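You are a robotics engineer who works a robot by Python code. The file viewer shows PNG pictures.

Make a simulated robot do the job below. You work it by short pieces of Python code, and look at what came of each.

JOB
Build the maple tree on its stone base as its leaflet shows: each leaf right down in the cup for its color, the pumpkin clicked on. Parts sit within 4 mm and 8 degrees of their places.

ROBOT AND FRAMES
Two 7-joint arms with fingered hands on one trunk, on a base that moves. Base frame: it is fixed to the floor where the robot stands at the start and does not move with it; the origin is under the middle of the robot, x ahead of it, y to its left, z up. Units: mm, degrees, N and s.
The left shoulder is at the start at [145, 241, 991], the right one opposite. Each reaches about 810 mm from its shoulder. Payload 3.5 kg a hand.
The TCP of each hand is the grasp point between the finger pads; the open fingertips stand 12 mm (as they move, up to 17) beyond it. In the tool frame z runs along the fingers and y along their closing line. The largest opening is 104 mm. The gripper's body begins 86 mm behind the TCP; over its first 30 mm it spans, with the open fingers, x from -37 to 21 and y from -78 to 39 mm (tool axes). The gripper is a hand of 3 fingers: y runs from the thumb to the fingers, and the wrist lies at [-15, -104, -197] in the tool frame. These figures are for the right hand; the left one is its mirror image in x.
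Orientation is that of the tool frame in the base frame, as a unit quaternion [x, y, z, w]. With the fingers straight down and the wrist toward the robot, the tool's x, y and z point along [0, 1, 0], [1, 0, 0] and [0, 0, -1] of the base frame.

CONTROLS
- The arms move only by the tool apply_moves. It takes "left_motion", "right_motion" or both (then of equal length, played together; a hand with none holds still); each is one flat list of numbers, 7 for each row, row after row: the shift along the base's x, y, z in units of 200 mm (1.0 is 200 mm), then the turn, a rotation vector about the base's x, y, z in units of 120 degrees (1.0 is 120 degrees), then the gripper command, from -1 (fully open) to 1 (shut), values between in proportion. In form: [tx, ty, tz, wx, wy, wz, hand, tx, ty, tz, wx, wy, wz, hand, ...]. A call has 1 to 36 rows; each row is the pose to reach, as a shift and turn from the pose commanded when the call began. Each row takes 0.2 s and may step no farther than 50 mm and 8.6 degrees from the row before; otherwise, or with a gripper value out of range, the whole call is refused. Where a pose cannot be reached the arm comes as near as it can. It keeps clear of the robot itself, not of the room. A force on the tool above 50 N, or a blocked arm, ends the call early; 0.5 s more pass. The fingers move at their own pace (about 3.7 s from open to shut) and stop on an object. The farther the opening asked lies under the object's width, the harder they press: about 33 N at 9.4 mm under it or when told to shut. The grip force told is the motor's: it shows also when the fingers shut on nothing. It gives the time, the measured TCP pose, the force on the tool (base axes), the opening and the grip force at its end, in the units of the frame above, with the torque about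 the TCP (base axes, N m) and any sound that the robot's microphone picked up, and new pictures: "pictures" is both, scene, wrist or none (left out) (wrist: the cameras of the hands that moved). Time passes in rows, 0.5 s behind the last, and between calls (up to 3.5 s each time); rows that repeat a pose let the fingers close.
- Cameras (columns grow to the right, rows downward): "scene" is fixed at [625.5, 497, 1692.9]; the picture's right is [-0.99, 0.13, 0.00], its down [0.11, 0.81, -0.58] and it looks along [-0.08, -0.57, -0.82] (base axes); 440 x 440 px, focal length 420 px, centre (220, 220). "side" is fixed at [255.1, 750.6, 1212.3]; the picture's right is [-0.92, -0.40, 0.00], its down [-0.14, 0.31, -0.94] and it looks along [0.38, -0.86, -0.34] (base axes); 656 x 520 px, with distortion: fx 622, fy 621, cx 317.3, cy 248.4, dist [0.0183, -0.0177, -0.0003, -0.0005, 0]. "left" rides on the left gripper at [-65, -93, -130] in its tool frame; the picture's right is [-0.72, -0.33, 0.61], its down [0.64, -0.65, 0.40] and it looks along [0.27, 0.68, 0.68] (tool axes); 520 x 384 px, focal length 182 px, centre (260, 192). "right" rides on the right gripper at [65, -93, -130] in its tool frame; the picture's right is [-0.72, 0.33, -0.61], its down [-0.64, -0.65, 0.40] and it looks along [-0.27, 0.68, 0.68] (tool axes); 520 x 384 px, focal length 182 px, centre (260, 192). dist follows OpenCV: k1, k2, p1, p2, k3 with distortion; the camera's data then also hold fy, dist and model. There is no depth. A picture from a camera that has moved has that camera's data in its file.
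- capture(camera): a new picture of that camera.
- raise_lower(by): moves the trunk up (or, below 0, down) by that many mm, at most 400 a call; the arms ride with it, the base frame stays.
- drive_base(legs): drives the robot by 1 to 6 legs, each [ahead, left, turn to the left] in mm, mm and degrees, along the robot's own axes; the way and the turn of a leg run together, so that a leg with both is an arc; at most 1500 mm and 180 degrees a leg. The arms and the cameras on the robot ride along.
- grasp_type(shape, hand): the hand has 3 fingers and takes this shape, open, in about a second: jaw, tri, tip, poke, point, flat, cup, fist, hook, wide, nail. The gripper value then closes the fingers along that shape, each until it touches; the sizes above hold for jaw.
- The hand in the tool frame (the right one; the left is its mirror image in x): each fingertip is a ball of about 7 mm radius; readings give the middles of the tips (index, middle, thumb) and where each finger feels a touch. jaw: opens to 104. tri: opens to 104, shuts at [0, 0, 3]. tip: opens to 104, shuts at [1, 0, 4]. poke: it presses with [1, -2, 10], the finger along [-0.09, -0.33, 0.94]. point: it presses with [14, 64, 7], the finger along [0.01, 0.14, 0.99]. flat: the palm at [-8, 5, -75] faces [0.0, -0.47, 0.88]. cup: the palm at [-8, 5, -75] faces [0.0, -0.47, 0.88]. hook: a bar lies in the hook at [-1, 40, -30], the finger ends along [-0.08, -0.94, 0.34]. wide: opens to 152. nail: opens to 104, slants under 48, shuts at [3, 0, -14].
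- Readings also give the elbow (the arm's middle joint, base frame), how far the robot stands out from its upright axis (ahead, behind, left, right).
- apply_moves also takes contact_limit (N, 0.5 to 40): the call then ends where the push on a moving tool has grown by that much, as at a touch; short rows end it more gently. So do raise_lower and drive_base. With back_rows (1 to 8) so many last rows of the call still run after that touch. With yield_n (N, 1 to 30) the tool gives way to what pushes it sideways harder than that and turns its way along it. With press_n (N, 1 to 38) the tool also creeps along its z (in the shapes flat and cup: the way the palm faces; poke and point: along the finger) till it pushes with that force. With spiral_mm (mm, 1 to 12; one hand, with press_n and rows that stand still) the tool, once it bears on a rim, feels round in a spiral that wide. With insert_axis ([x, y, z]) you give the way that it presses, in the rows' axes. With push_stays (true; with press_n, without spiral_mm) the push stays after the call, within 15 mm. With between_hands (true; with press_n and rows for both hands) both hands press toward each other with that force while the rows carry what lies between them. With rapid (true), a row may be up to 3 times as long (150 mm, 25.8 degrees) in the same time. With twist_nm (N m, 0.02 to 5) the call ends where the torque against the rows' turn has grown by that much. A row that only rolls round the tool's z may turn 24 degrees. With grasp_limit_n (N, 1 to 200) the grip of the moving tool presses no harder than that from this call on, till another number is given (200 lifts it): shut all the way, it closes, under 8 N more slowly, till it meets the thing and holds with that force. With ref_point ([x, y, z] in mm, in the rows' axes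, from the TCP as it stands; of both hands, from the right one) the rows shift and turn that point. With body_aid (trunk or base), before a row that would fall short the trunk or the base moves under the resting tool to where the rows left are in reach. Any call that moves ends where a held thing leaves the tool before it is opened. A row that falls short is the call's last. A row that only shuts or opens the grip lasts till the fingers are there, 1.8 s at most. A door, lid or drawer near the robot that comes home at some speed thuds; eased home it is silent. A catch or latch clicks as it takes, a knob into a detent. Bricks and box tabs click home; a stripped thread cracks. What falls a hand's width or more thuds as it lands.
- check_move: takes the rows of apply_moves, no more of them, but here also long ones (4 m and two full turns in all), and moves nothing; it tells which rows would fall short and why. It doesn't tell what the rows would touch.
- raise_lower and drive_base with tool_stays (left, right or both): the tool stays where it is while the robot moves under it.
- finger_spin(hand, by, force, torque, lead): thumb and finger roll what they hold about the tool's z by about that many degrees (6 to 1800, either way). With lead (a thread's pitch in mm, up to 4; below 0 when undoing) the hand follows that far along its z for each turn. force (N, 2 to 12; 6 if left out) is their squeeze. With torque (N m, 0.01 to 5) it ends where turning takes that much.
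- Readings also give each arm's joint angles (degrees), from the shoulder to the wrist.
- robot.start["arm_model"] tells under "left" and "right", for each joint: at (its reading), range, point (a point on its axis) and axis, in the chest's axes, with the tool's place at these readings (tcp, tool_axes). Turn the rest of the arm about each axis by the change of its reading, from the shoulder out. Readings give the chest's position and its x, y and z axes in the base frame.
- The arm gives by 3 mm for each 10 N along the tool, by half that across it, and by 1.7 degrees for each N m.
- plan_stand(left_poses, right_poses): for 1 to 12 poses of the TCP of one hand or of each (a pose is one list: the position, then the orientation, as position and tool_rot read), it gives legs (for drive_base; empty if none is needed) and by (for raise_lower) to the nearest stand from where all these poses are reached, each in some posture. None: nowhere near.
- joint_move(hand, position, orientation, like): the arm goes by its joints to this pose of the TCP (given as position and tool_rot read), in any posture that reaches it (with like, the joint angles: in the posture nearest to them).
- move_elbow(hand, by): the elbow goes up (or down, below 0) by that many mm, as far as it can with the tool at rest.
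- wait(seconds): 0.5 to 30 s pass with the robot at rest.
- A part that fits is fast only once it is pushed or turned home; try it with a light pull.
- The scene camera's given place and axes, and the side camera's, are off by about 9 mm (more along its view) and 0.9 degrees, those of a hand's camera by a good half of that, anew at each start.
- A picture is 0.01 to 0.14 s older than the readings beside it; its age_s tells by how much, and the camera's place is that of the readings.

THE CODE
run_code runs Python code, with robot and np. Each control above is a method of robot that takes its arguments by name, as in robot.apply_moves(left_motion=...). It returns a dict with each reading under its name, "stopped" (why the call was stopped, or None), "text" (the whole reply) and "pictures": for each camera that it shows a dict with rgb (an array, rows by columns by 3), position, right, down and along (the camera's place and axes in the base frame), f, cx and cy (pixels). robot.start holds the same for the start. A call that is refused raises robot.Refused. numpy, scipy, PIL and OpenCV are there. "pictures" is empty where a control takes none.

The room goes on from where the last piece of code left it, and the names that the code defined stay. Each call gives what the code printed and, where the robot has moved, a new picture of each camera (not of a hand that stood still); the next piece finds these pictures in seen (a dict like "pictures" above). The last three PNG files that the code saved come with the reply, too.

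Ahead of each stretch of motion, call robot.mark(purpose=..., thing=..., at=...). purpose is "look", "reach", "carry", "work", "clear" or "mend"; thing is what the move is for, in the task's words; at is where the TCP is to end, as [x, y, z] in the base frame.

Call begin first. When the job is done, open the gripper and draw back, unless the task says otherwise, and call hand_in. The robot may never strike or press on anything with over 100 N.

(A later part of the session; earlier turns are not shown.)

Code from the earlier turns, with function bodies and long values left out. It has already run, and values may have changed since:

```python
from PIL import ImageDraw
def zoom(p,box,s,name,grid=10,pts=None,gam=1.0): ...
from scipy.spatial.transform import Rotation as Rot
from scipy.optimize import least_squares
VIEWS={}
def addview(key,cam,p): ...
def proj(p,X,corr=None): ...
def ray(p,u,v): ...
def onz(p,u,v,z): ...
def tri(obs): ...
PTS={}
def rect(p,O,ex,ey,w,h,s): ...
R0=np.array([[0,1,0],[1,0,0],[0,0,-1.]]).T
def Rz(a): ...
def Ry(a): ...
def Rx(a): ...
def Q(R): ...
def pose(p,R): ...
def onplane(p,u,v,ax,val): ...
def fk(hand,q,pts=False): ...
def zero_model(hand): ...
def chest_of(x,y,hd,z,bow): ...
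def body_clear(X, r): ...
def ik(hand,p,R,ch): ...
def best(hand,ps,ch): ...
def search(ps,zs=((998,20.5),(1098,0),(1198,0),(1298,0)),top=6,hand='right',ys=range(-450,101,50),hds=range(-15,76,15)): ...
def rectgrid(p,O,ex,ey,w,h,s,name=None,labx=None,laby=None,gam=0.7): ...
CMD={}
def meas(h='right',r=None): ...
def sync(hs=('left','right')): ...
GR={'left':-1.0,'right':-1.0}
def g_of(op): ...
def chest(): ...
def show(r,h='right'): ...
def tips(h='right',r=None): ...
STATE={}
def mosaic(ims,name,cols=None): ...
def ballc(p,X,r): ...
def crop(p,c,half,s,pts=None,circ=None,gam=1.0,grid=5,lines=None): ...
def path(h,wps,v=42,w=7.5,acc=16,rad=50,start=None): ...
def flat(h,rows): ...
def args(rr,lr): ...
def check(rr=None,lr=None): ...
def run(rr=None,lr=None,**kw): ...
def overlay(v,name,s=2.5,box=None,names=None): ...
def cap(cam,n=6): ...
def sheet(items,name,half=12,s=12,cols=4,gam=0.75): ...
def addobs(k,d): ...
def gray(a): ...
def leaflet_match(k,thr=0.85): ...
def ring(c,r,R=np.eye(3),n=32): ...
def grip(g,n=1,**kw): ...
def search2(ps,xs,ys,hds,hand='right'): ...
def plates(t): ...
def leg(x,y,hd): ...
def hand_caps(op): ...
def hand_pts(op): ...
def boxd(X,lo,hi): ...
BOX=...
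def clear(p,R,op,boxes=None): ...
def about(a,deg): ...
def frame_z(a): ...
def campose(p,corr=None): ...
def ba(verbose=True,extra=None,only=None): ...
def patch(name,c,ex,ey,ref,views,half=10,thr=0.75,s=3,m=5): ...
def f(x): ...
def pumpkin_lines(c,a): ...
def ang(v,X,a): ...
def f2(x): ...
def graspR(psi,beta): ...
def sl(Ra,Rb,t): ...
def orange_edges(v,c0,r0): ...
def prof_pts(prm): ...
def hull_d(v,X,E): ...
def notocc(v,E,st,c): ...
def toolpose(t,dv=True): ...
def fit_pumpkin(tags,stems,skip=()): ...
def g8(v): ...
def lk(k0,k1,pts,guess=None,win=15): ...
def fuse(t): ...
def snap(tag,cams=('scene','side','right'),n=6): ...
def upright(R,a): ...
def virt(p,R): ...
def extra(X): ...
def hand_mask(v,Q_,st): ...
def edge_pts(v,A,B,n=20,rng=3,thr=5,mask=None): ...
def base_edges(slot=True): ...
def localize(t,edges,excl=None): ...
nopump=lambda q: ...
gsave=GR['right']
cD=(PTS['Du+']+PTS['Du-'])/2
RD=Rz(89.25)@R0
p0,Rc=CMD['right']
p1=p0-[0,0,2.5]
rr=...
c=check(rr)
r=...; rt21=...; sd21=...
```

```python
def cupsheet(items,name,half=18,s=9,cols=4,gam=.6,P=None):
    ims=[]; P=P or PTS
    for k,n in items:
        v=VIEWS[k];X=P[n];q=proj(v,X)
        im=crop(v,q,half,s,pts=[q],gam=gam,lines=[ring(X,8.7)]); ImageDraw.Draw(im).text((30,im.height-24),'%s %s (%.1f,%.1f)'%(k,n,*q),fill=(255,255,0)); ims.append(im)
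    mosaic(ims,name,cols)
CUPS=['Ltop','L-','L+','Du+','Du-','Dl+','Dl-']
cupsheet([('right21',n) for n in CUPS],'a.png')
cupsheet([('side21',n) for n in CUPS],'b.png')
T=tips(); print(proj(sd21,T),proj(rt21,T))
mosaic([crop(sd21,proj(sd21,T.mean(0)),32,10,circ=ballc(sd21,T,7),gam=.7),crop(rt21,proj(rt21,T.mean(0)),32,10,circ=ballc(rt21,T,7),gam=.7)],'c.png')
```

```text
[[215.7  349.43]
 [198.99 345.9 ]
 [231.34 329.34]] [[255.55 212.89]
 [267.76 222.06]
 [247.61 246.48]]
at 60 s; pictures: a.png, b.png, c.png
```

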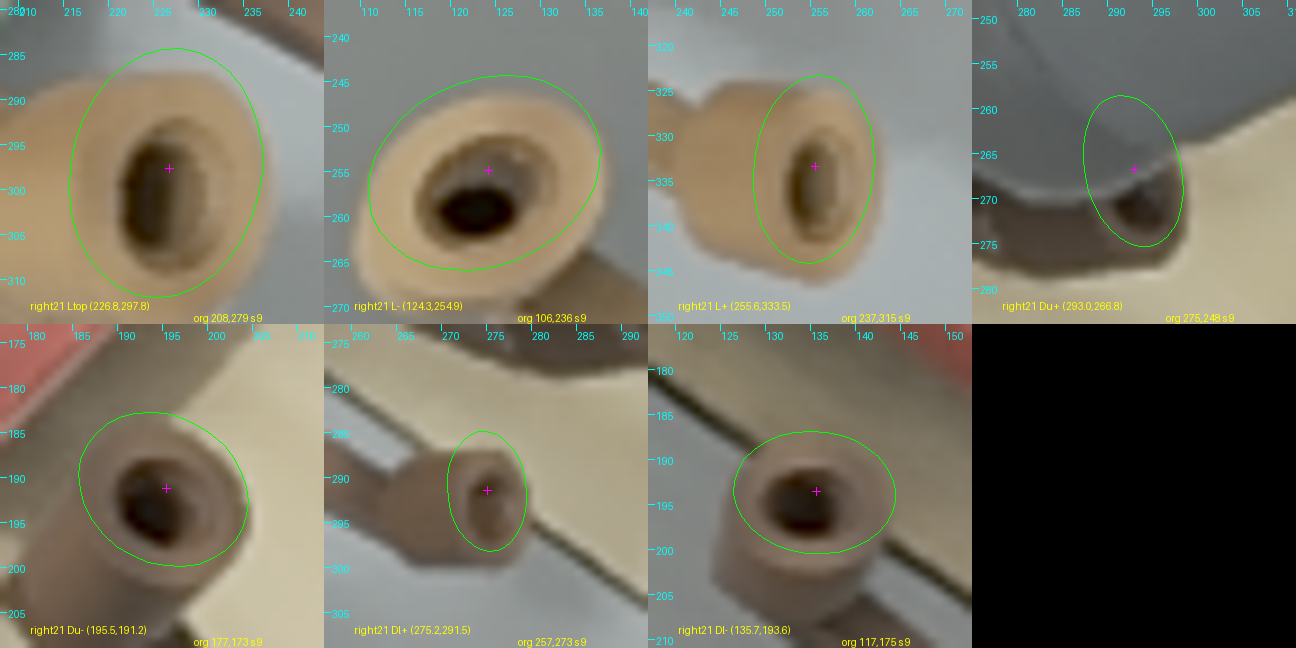

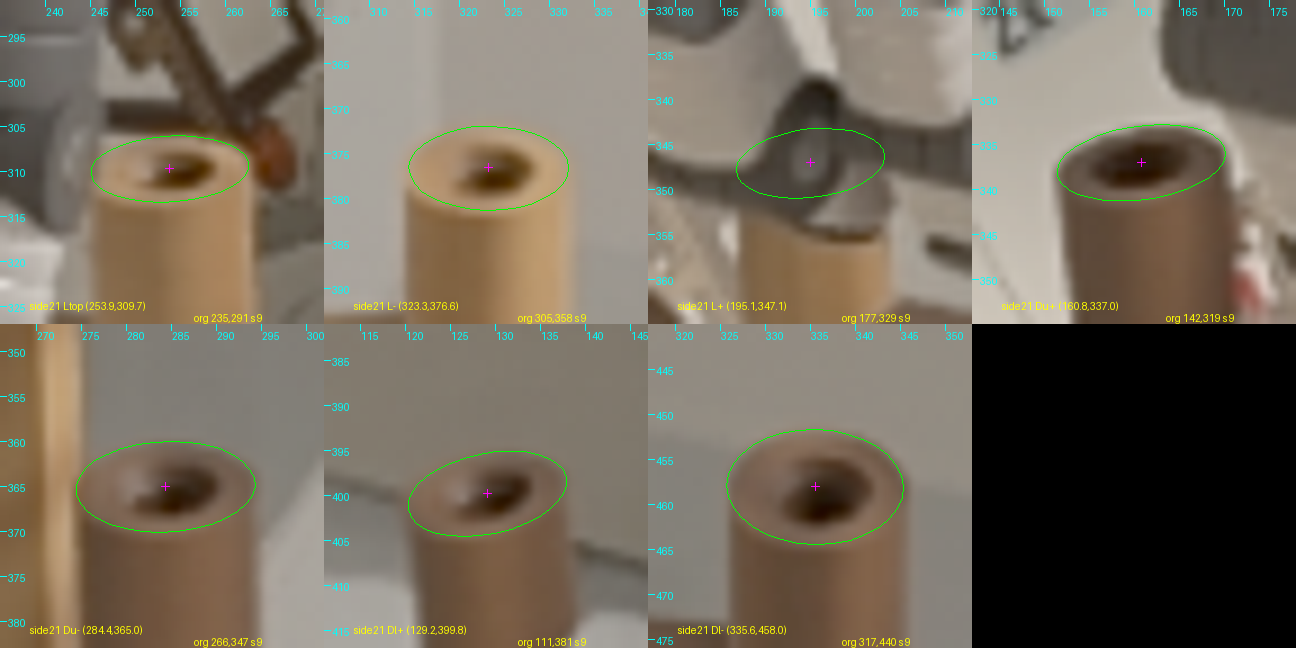

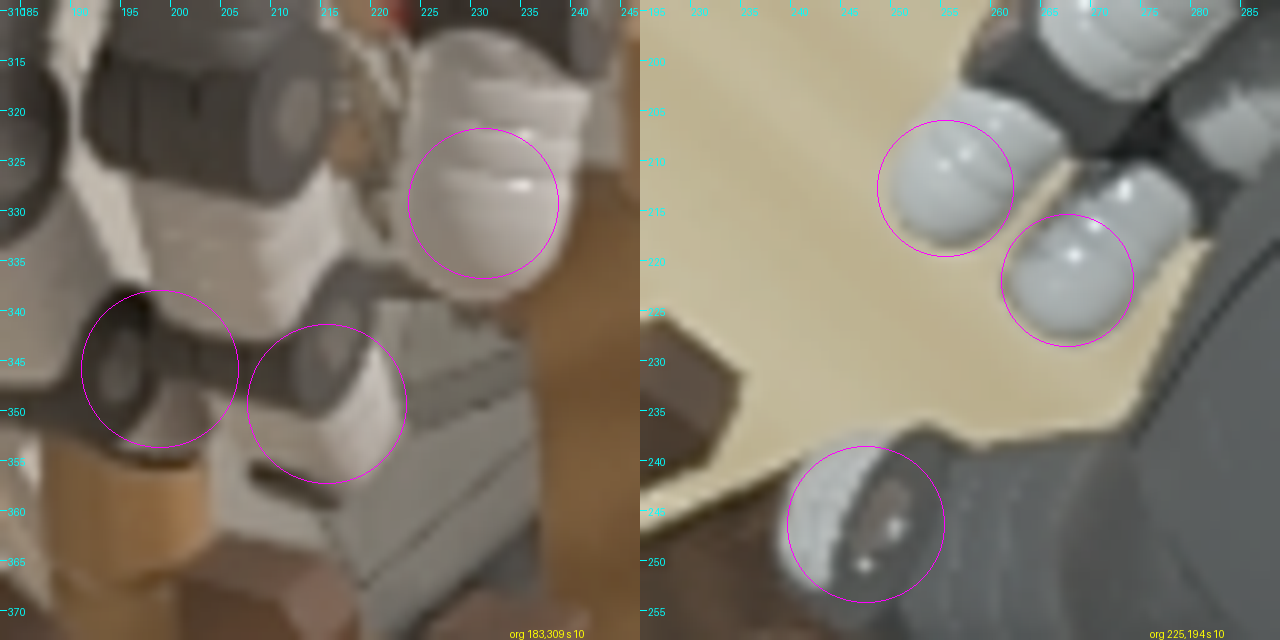

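```python
addobs('right21',{'Ltop':(227.2,300.3),'L-':(124.3,256.7),'L+':(255.9,335.3),'Du-':(195.6,192.8),'Dl+':(275.4,293.2),'Dl-':(135.2,194.8),'Du+':(293.4,269)})
ba(True,extra,only=CUPS+['slot','pegtop'])
p,R=toolpose('21'); cD=(PTS['Du+']+PTS['Du-'])/2; cDl=(PTS['Dl+']+PTS['Dl-'])/2; u=PTS['Dl+']-PTS['Dl-']
print(p,CMD['right'][0],cD,cDl,np.degrees(np.arctan2(u[1],u[0])),np.linalg.norm(u),np.linalg.norm(PTS['Du+']-PTS['Du-']),np.degrees(Rot.from_matrix(R@R0.T).as_rotvec()))
u/=np.linalg.norm(u); nrm=np.cross([0,0,1],u)
rectgrid(sd21,cD+u*130+nrm*4.5+[0,0,10],-u,[0,0,-1],260,200,5,'a.png')
rectgrid(rt21,cD+u*130-nrm*4.5+[0,0,10],-u,[0,0,-1],260,200,5,'b.png')
```

```text
slot [ 738.94 -462.    777.47] sd [0.57 0.48 0.58] {}
pegtop [ 700.34 -511.75  788.56] sd [0.61 0.59 0.89] {'right0': (1.2, 0.4)}
pstem [421.05 -36.65 787.95] sd [0.39 0.44 0.63] {'side0': (-0.1, 1.1)}
Ltop [543.64 255.2  947.58] sd [0.43 0.44 0.54] {}
L- [468.27 256.57 889.64] sd [0.41 0.45 0.54] {}
L+ [618.38 254.04 889.6 ] sd [0.53 0.51 0.56] {}
Du+ [610.79 317.59 933.72] sd [0.51 0.53 0.51] {}
Du- [478.58 319.53 933.66] sd [0.43 0.5  0.5 ] {}
Dl+ [659.47 316.83 851.53] sd [0.62 0.6  0.61] {}
Dl- [429.52 320.37 851.48] sd [0.46 0.53 0.6 ] {}
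lfBL [695.05 202.74 754.33] sd [0.63 0.6  0.72] {'right2': (0.9, 0.2)}
n2far [ 471.93 -469.31  843.34] sd [0.96 1.12 1.2 ] {'scene6': (0.0, -0.8)}
scene [ 9.38 -2.08  9.89  0.08 -0.07  0.08] [1.14 0.98 0.97 0.06 0.07 0.06]
side [-4.36  0.69  5.13  0.29  0.36  0.46] [0.64 0.67 0.91 0.04 0.04 0.06]
left [10.4   0.66 -3.94  0.62 -0.02  0.09] [0.81 0.82 0.64 0.09 0.1  0.07]
right [ 2.05 -1.37 -5.14  0.04 -0.45  0.45] [0.43 0.46 0.41 0.08 0.07 0.06]
{'right12': [-0.19, 0.27, -0.2, -0.05, -0.03, -0.01], 'right13': [-0.05, -0.32, 0.16, 0.05, 0.0, 0.01], 'right14': [0.05, 0.47, -0.03, -0.06, 0.01, -0.02], 'right21': [-0.16, -0.31, 0.15, 0.03, -0.01, -0.0]}
[543.12 319.3  948.99] [543.98 319.26 950.  ] [544.68 318.56 933.69] [544.5  318.6  851.51] -0.8813599151508957 229.97641395593183 132.23178109315987 [ 0.21  0.14 89.42]
at 60 s; pictures: a.png, b.png
```

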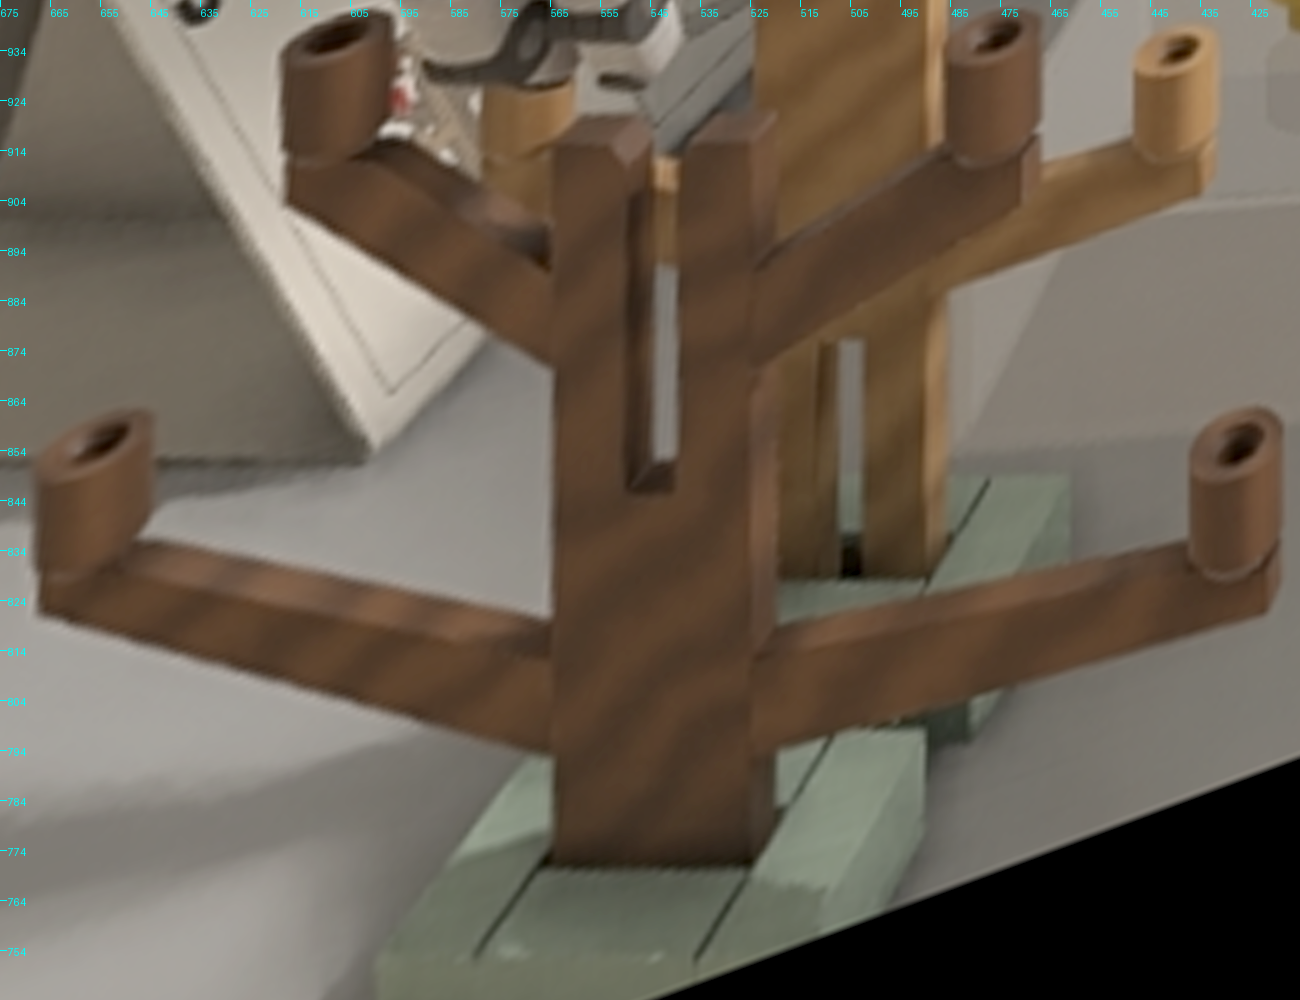

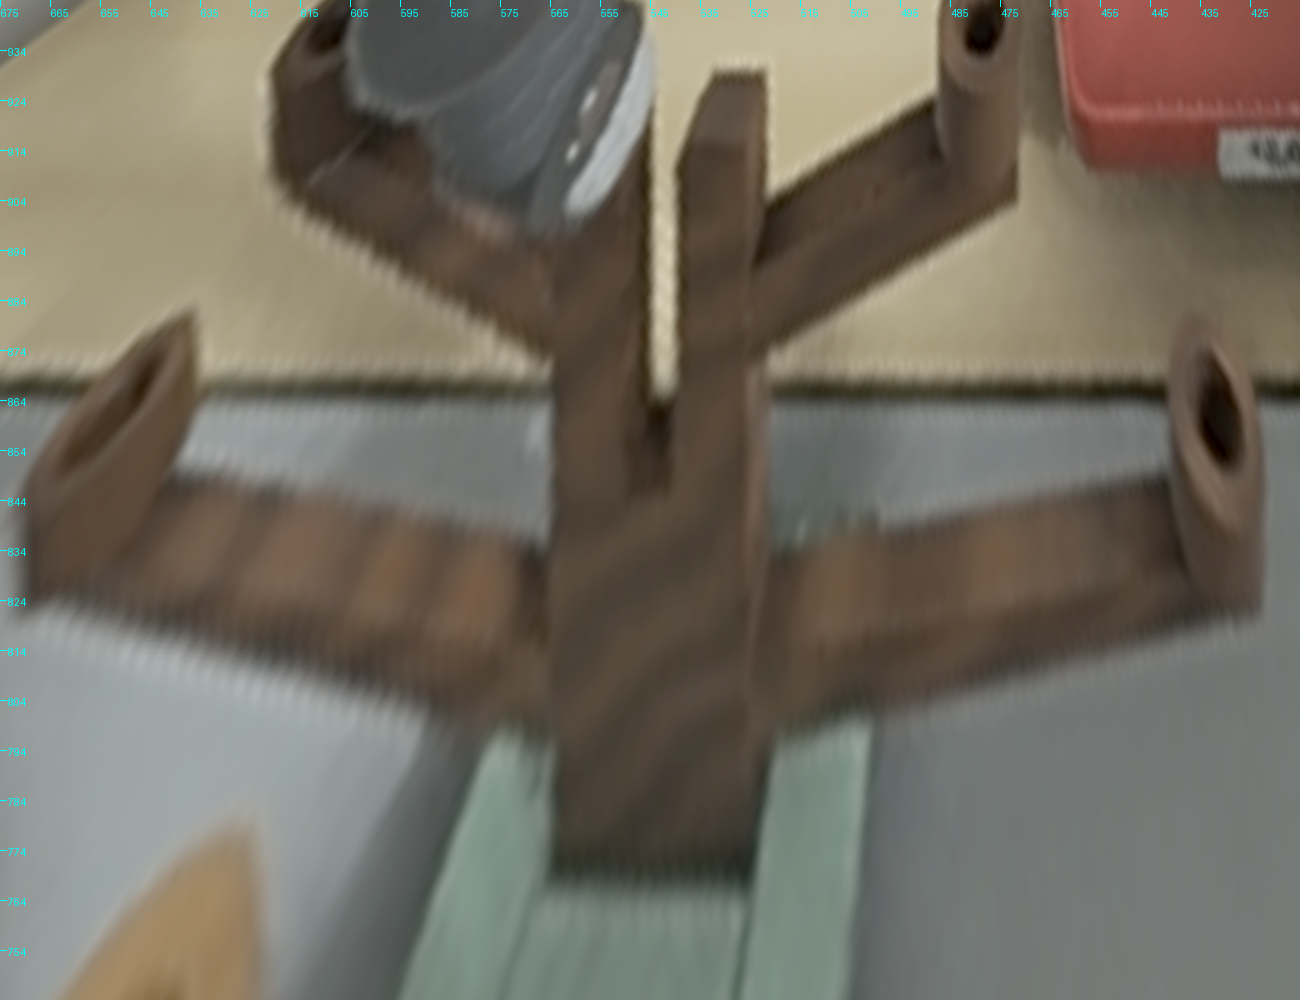

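```python
def goal(t,pw,Rw):
    """command that brings the hand from its located pose in state t to (pw,Rw)"""
    p,R=toolpose(t); p0,Rc=STATE[t]['cmd']; return p0+np.array(pw)-p, Rw@R.T@Rc
uD=u.copy(); RD=Rz(89.12)@R0
pg,Rg=goal('21',[543.7,319.7,905.5],RD)
robot.mark(purpose='reach',thing='dark trunk plate',at=[543.7,319.7,905.5])
r=run(path('right',[(pg,Rg,None)],v=18,acc=7))
sd22,rt22=snap('22',('side','right'))
print(np.abs(r['right_contact_force']).max())
if np.abs(r['right_contact_force']).max()<2 and 'right_touch' not in r:
    r=grip(1.0,2,grasp_limit_n=14)
sc23,sd23,rt23=snap('23')
cupsheet([(k,n) for k in('right22','right23','side23') for n in['Ltop','Du-','Dl-','Dl+']],'a.png')
```

```text
t 60.8 stopped None 
  right [545.2 319.1 904.7] rot [-0.27 -0.27 88.97] F [-0.1, 0.5, -0.6] M [-0.02, -0.01, 0.03] open 21.4 grip 0.0
  q [82.1, -1.7, -77.6, 47.3, 72.3, -51.6, -4.5] elbow [506.2, -61.3, 1120.5] tips [[6.0, 17.0, 4.2], [-11.0, 17.7, 3.9], [-0.2, -19.6, 2.6]]
   right joints allow a turn about the tool's z of : [70.0, -10.0]
  err right [ 0.64 -0.56 -1.81]
0.6
t 62.7 stopped None 
  right [544.1 317.8 904.7] rot [-0.27 -0.27 88.97] F [-0.2, 0.2, -0.8] M [0.04, 0.03, -0.01] open 2.3 grip 9.4
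  q [82.0, -1.7, -77.5, 47.4, 72.3, -51.6, -4.5] elbow [505.1, -60.5, 1118.9] tips [[7.5, 5.8, 3.9], [-10.7, 7.1, 3.1], [0.4, -9.9, 2.8]]
   left_mean force : [0.12, -0.17, -0.12]
   right_mean force : [-0.01, -0.02, 0.18]
   right_touch : [[6.8, 0.5, 4.3], [-10.6, 2.4, 2.7], [0.2, -8.4, 3.1]]
   right joints allow a turn about the tool's z of : [70.0, -10.0]
  err right [-0.46 -1.86 -1.81]
at 63 s; pictures: scene, right, side, a.png
```

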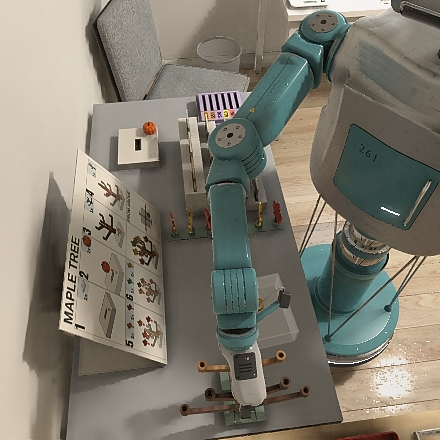

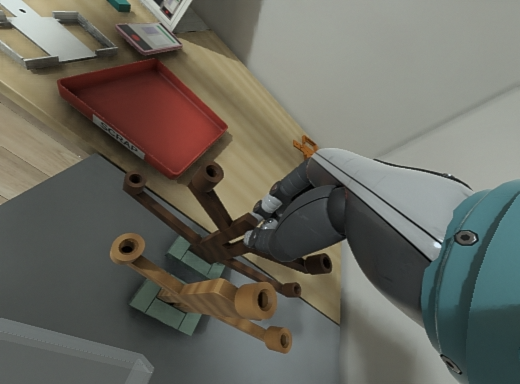

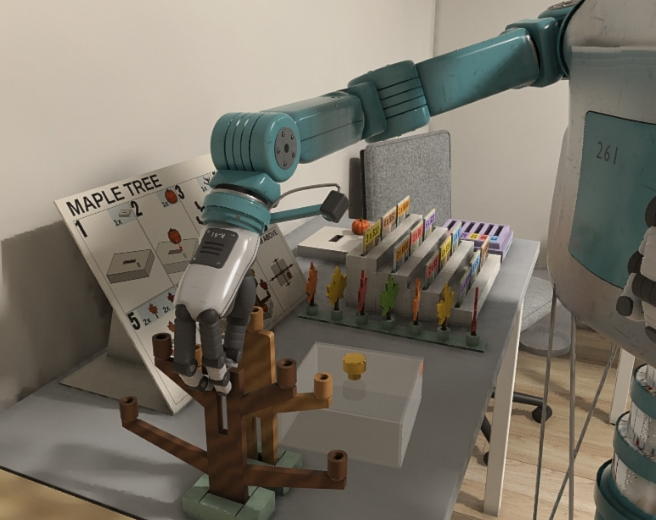

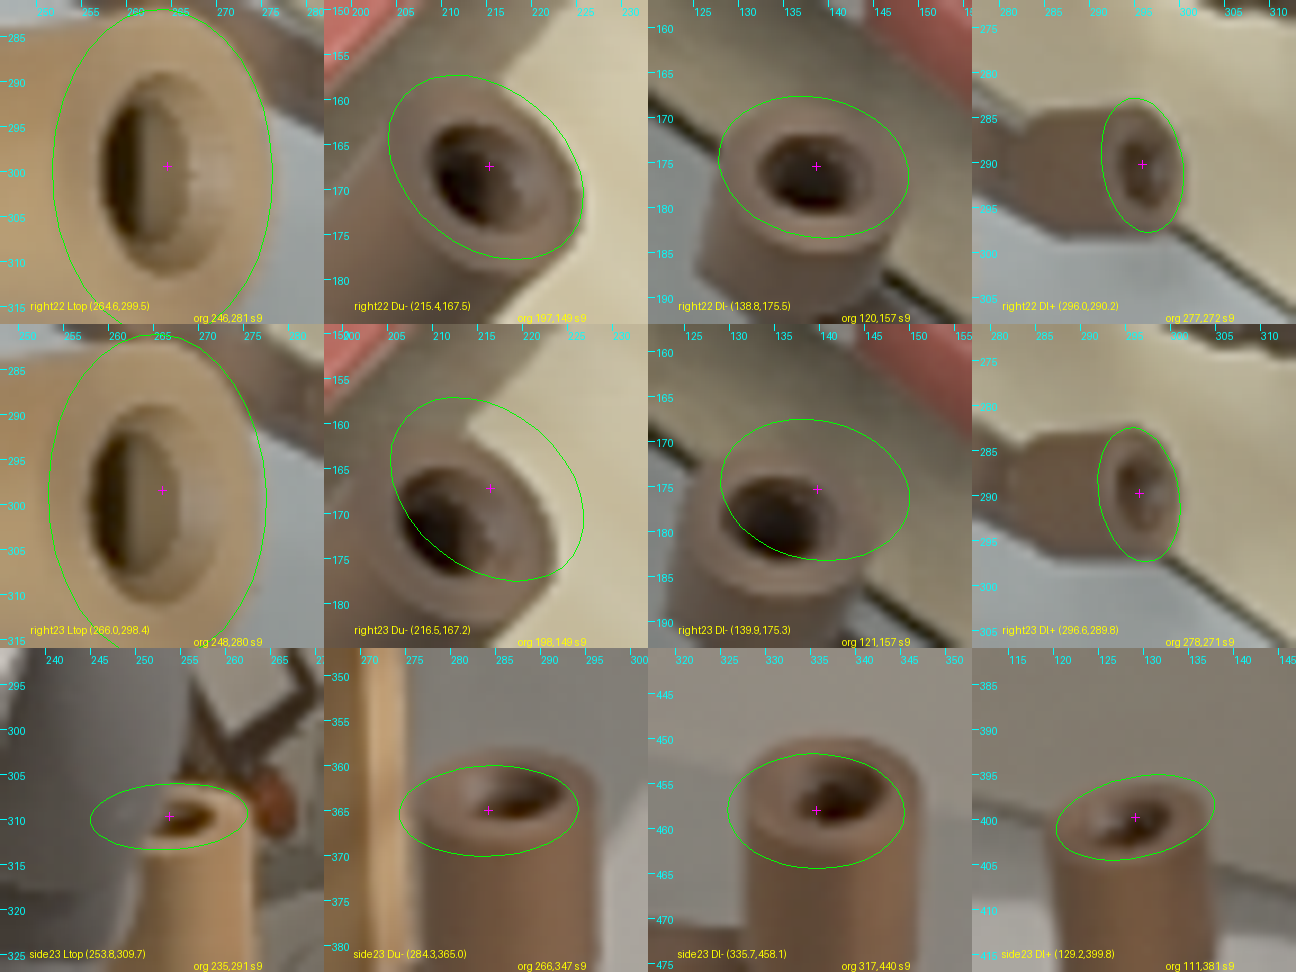

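```python
robot.mark(purpose='carry',thing='dark trunk plate',at=[739,-462,908])
p0,Rc=CMD['right']
r=run(path('right',[(p0+[0,0,40],Rc,None)],v=14,acc=5))
sc24,sd24,rt24=snap('24')
DM={'Du+':[66.1,0,0],'Du-':[-66.1,0,0],'Dl+':[115,0,-82.2],'Dl-':[-115,0,-82.2]}
PD={n:cD+[0,-2,40]+Rz(0.6)@np.array(x) for n,x in DM.items()}
cupsheet([(k,n) for k in('right24','side24','scene24') for n in DM],'a.png',P=PD)
zoom(sd24,(150,400,310,520),6,'b.png',gam=.7)
```

```text
t 64.3 stopped None 
  right [544.  319.1 945.4] rot [-0.27 -0.27 88.97] F [-0.3, 0.1, -0.3] M [-0.02, 0.02, 0.01] open 1.5 grip 14.0
  q [85.5, -0.8, -75.8, 50.3, 72.7, -55.9, -2.5] elbow [512.6, -63.2, 1136.7] tips [[8.4, 4.5, 5.1], [-10.8, 7.1, 3.1], [-0.9, -9.0, 3.2]]
   right_touch : [[6.4, -0.2, 3.9], [-12.2, 1.7, 4.0], [0.0, -7.9, 3.5]]
   right joints allow a turn about the tool's z of : [80.0, -20.0]
  err right [-0.56 -0.56 -1.11]
at 64 s; pictures: scene, right, side, a.png, b.png
```

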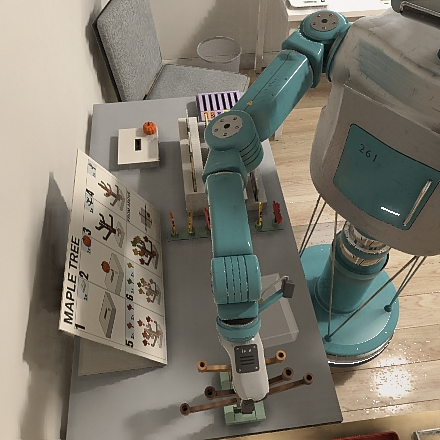

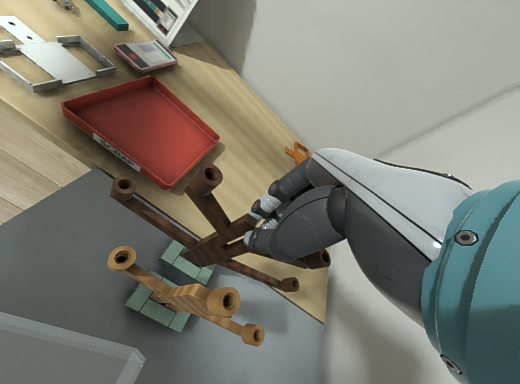

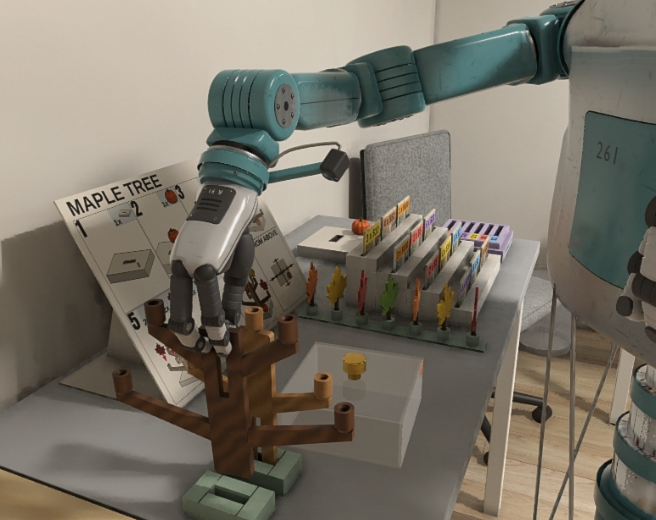

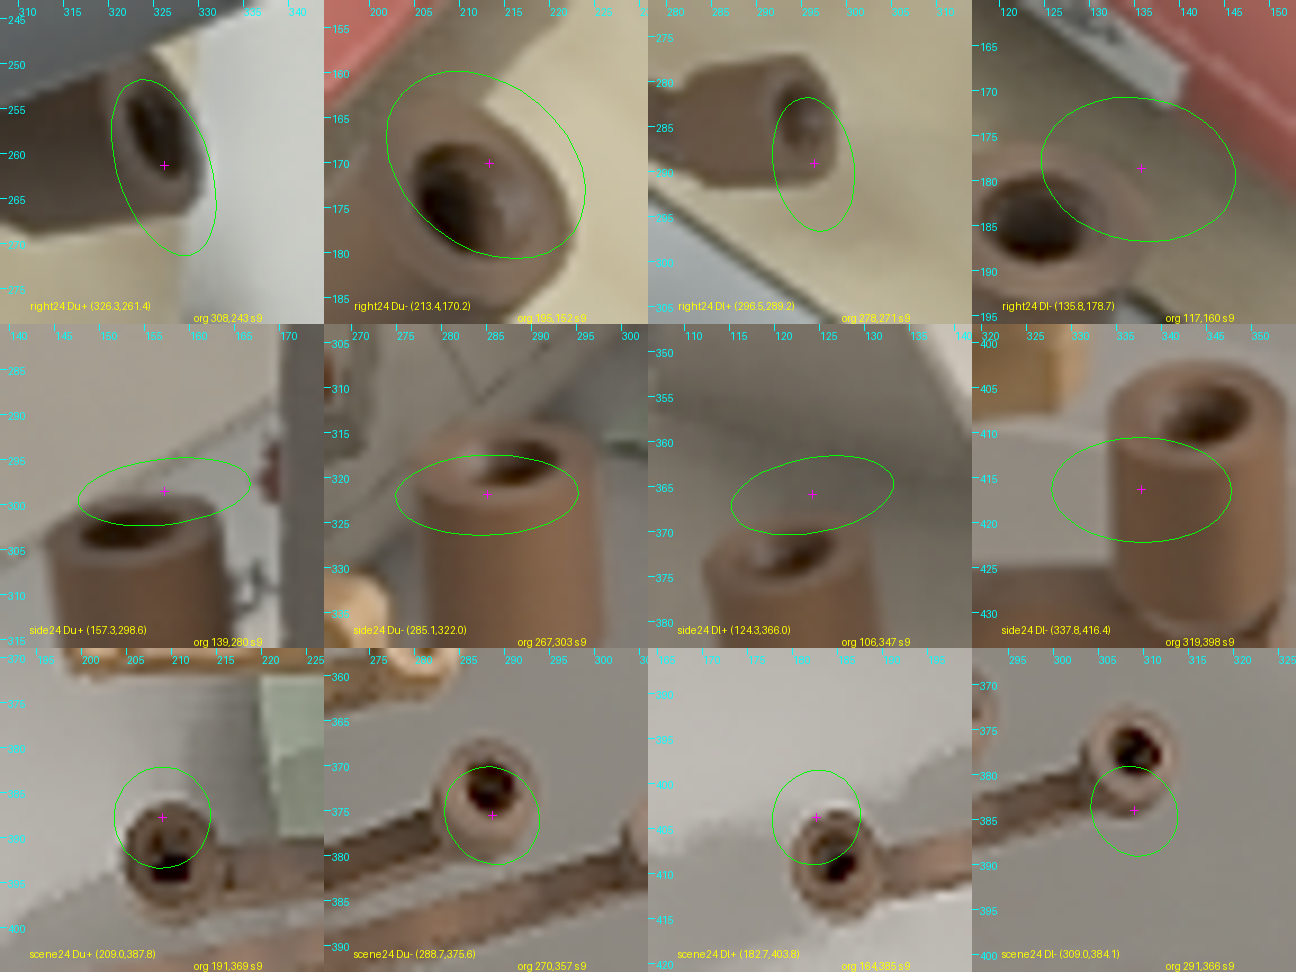

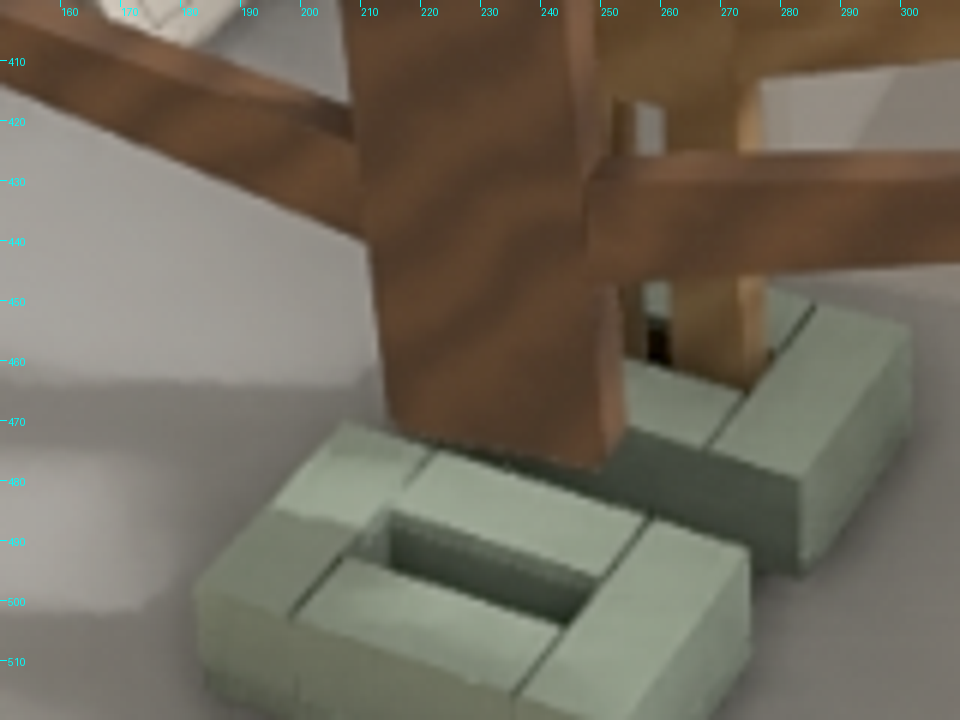

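```python
def fit_body(M,obs,c0,R_0,verbose=True):
    def f(x):
        R=Rot.from_rotvec(np.radians(x[3:])).as_matrix()@R_0
        return np.concatenate([proj(VIEWS[k],x[:3]+R@np.array(M[n]))-q for k,o in obs.items() for n,q in o.items()])
    s=least_squares(f,np.r_[c0,0,0,0],loss='soft_l1',f_scale=.5); R=Rot.from_rotvec(np.radians(s.x[3:])).as_matrix()@R_0
    if verbose: print('body',s.x[:3],'euler zyx',Rot.from_matrix(R).as_euler('ZYX',degrees=True),'res',s.fun.round(1))
    return s.x[:3],R
o24={'right24':{'Du+':(325.4,258.0),'Du-':(211.8,174.0),'Dl+':(295.7,284.4),'Dl-':(124.8,184.0)},
'side24':{'Du+':(153.9,303.0),'Du-':(287.0,318.5),'Dl+':(121.3,372.6),'Dl-':(344.0,407.6)},
'scene24':{'Du+':(210,391.6),'Du-':(288.2,372.6),'Dl+':(184.8,408.2),'Dl-':(308.9,377.3)}}
cb,Rb=fit_body(DM,o24,cD+[0,0,40],np.eye(3))
cw,Rw=fit_body(DM,{'right24':o24['right24']},cb,Rb)
p,R=toolpose('24'); hD=((cb-p)@R,R.T@Rb); print(hD)
rectgrid(sd24,cb+Rb@[60,5,-110],-Rb[:,0],-Rb[:,2],120,90,8,'a.png')
def toolfor(h,c,Rb_): R=Rb_@h[1].T; return np.array(c,float)-R@h[0],R
def dark_pts():
    L=[((20,-18),(20,-182)),((0,-182),(20,-182)),((20,-140),(122,-113)),((122,-113),(124,-82)),((20,-62),(73,-30)),((73,-30),(75,0))]
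    return np.array([[s*x,0,z] for a,b in L for x,z in np.linspace(a,b,8) for s in(1,-1)])
def clear_body(p,R,h,P,skip=()):
    X=p+(h[0]+P@h[1].T)@R.T; return min((round(float(boxd(X,lo,hi).min()-6),1),n) for n,(lo,hi) in BOX.items() if n not in skip)
ub=PTS['b++']-PTS['b+-']+PTS['b-+']-(PTS['b+-']+PTS['b-+']-PTS['b++']); yawB=np.degrees(np.arctan2(ub[1],ub[0]))-90; print('base yaw',yawB)
RT=Rz(yawB-90); slot=PTS['slot']
pT,RTt=toolfor(hD,slot+[0,0,182+25],RT); print(pT,np.degrees(Rot.from_matrix(RTt@R0.T).as_rotvec()))
p0,Rc=CMD['right']
for ya in(15,30):
  for x2 in(690,715):
    rr=path('right',[([p0[0],p0[1],1140],Rc,None),([590,170,1130],Rz(70)@R0,None),([x2,-200,1085],Rz(ya)@R0,None),(pT+[0,0,80],RTt,None),(pT,RTt,None)],rad=[40,100,120,60],v=42,acc=10,w=6.5)
    print(ya,x2,len(rr),robot.check_move(**args(rr,None))['text'].split('\n')[0][:160],sorted(clear_body(a[0],a[1],hD,dark_pts(),('table','stone','pumpkin')) for a in rr)[:3])
```

```text
body [544.95 316.79 973.23] euler zyx [ 5.02  1.47 -1.63] res [-0.6 -1.3 -0.3 -0.2 -1.2 -0.8  0.9  0.2  0.1 -0.1  0.  -0.2  0.7 -0.2 -0.3 -0.2 -0.5 -0.  -0.4 -0.2 -0.4 -0.2 -0.6  0.1]
body [545.09 315.4  974.68] euler zyx [ 4.96  1.57 -1.44] res [ 0.5 -0.1 -0.1  0.  -0.8  0.   0.1  0. ]
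(array([ -0.6 ,  -1.86, -28.41]), array([[-0.99,  0.11, -0.03],
       [ 0.11,  0.99,  0.03],
       [ 0.03,  0.03, -1.  ]]))
base yaw -0.7616643400817935
[ 741.6  -462.5   956.13] [-1.68 -1.62 -6.93]
15 690 30 every row is in reach [(28.6, 'lcup'), (34.8, 'larm'), (34.8, 'larm')]
15 715 30 every row is in reach [(28.5, 'lcup'), (34.8, 'larm'), (34.8, 'larm')]
30 690 30 every row is in reach [(28.5, 'lcup'), (34.8, 'larm'), (34.8, 'larm')]
30 715 30 every row is in reach [(28.5, 'lcup'), (31.2, 'leaflet4'), (34.8, 'larm')]
at 64 s; pictures: scene, side, a.png
```

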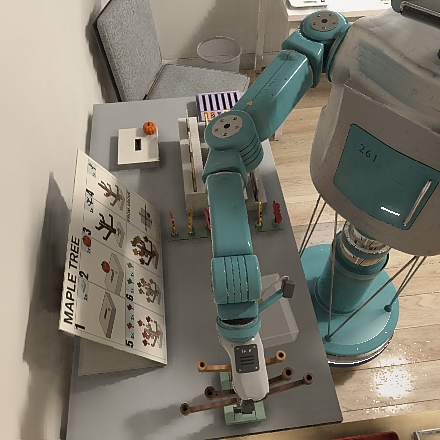

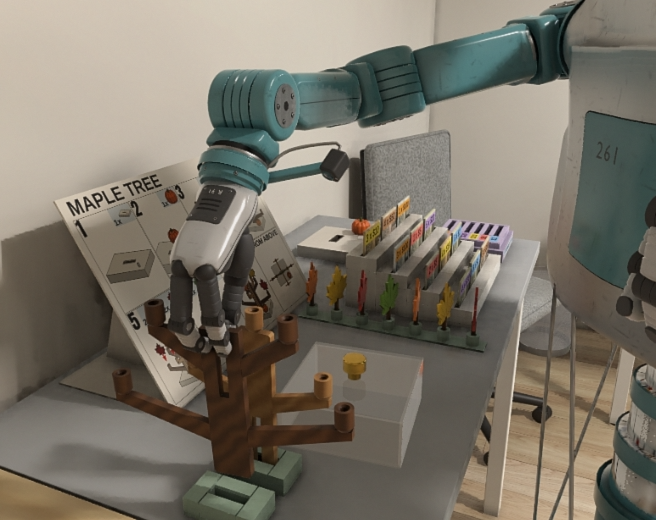

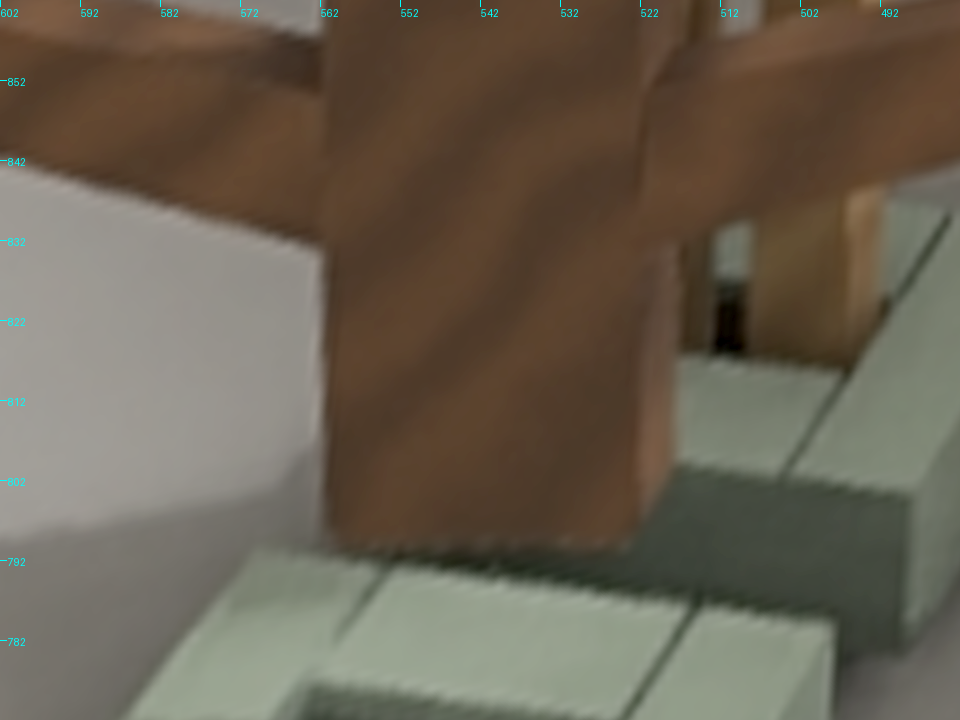

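```python
r=robot.wait(seconds=1.0); show(r)
rt25,=snap('25',('right',))
q0=np.array(list(o24['right24'].values())); print(lk('right24','right25',q0,win=11)[0]-q0)
```

```text
t 65.3 stopped None 
  right [544.2 319.1 945.4] rot [-0.27 -0.27 88.97] F [0.7, 0.9, -0.7] M [0.0, 0.03, -0.01] open 1.5 grip 14.3
  q [85.5, -0.8, -75.8, 50.3, 72.7, -55.9, -2.5] elbow [512.6, -63.2, 1136.7] tips [[8.4, 4.5, 5.1], [-10.8, 7.1, 3.1], [-0.9, -9.0, 3.2]]
   left_mean force : [-0.15, 0.04, -0.13]
   right_mean force : [0.14, -0.12, -0.48]
   right_touch : [[7.2, -0.8, 4.1], [-12.0, 2.0, 4.5], [-0.1, -7.8, 3.4]]
[[ 0.01 -0.13]
 [-0.    0.01]
 [ 0.05 -0.14]
 [-0.3   0.12]]
at 65 s; pictures: scene, side
```

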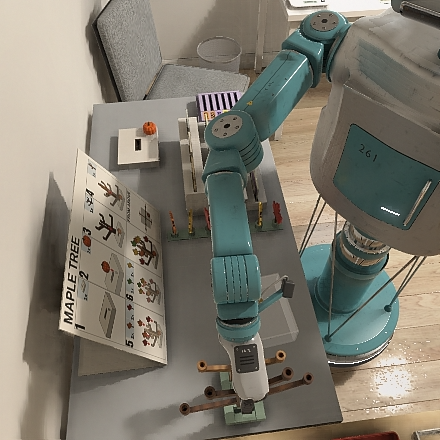

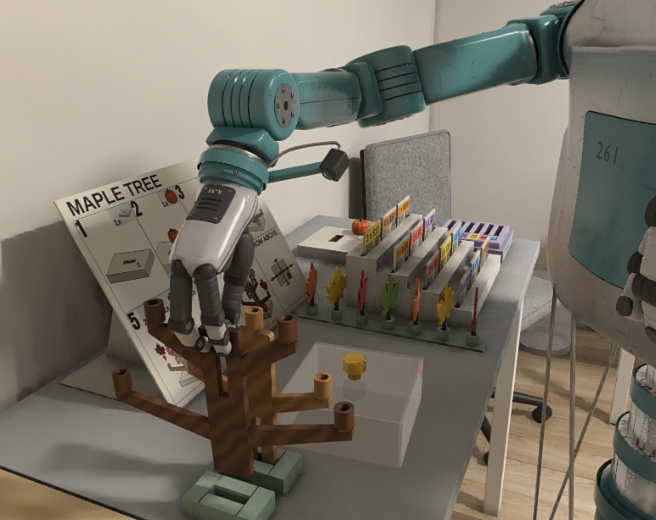

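```python
pT,RTt=toolfor(hD,slot+[0,0,178.6+20],RT)
rr=path('right',[([p0[0],p0[1],1135],Rc,None),([590,170,1128],Rz(70)@R0,None),([700,-200,1080],Rz(20)@R0,None),(pT+[0,0,85],RTt,None),(pT,RTt,None)],rad=[45,100,120,60],v=37,acc=8,w=6)
print(sorted(clear_body(a[0],a[1],hD,dark_pts(),('table','stone')) for a in rr)[:3]); c=check(rr)
if 'every row is in reach' in c['text']:
    robot.mark(purpose='carry',thing='dark trunk plate',at=[741,-462,908])
    r=run(rr)
    sc26,sd26,rt26=snap('26'); q1=lk('right24','right26',q0,win=11)[0]; print(q1-q0)
    p,R=toolpose('26'); PD={n:p+R@(hD[0]+hD[1]@x) for n,x in DM.items()}
    cupsheet([(k,n) for k in('right26','side26','scene26') for n in DM],'a.png',P=PD,half=14,s=11)
    overlay(rt26,'b.png',box=(100,150,360,340),s=5)
```

```text
[(13.8, 'pumpkin'), (13.8, 'pumpkin'), (13.8, 'pumpkin')]
rows 33 every row is in reach
right fingertips at the last pose, as now bent (base frame): [[747.0, -456.0, 942.0], [748.0, -475.0, 943.0], [732.0, -463.0, 943.0]]
t 72.1 stopped None 
  right [ 741.6 -464.5  944.8] rot [-1.95 -1.78 -6.89] F [0.9, -0.5, -1.4] M [0.02, -0.04, -0.02] open 1.5 grip 13.9
  q [93.5, 118.4, -98.5, 108.6, 58.0, -49.2, 48.3] elbow [378.9, -560.5, 1198.5] tips [[8.4, 4.5, 5.1], [-10.8, 7.1, 3.1], [-0.9, -9.0, 3.2]]
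   right_touch : [[6.6, 0.6, 4.0], [-12.1, 1.9, 4.1], [0.3, -8.7, 3.2]]
   right joints allow a turn about the tool's z of : [150.0, -170.0]
  err right [ 0.   -2.   -2.93]
[[-0.72 -0.21]
 [ 3.09  3.39]
 [-0.6   0.1 ]
 [ 0.55 -0.12]]
at 72 s; pictures: scene, right, side, a.png, b.png
```

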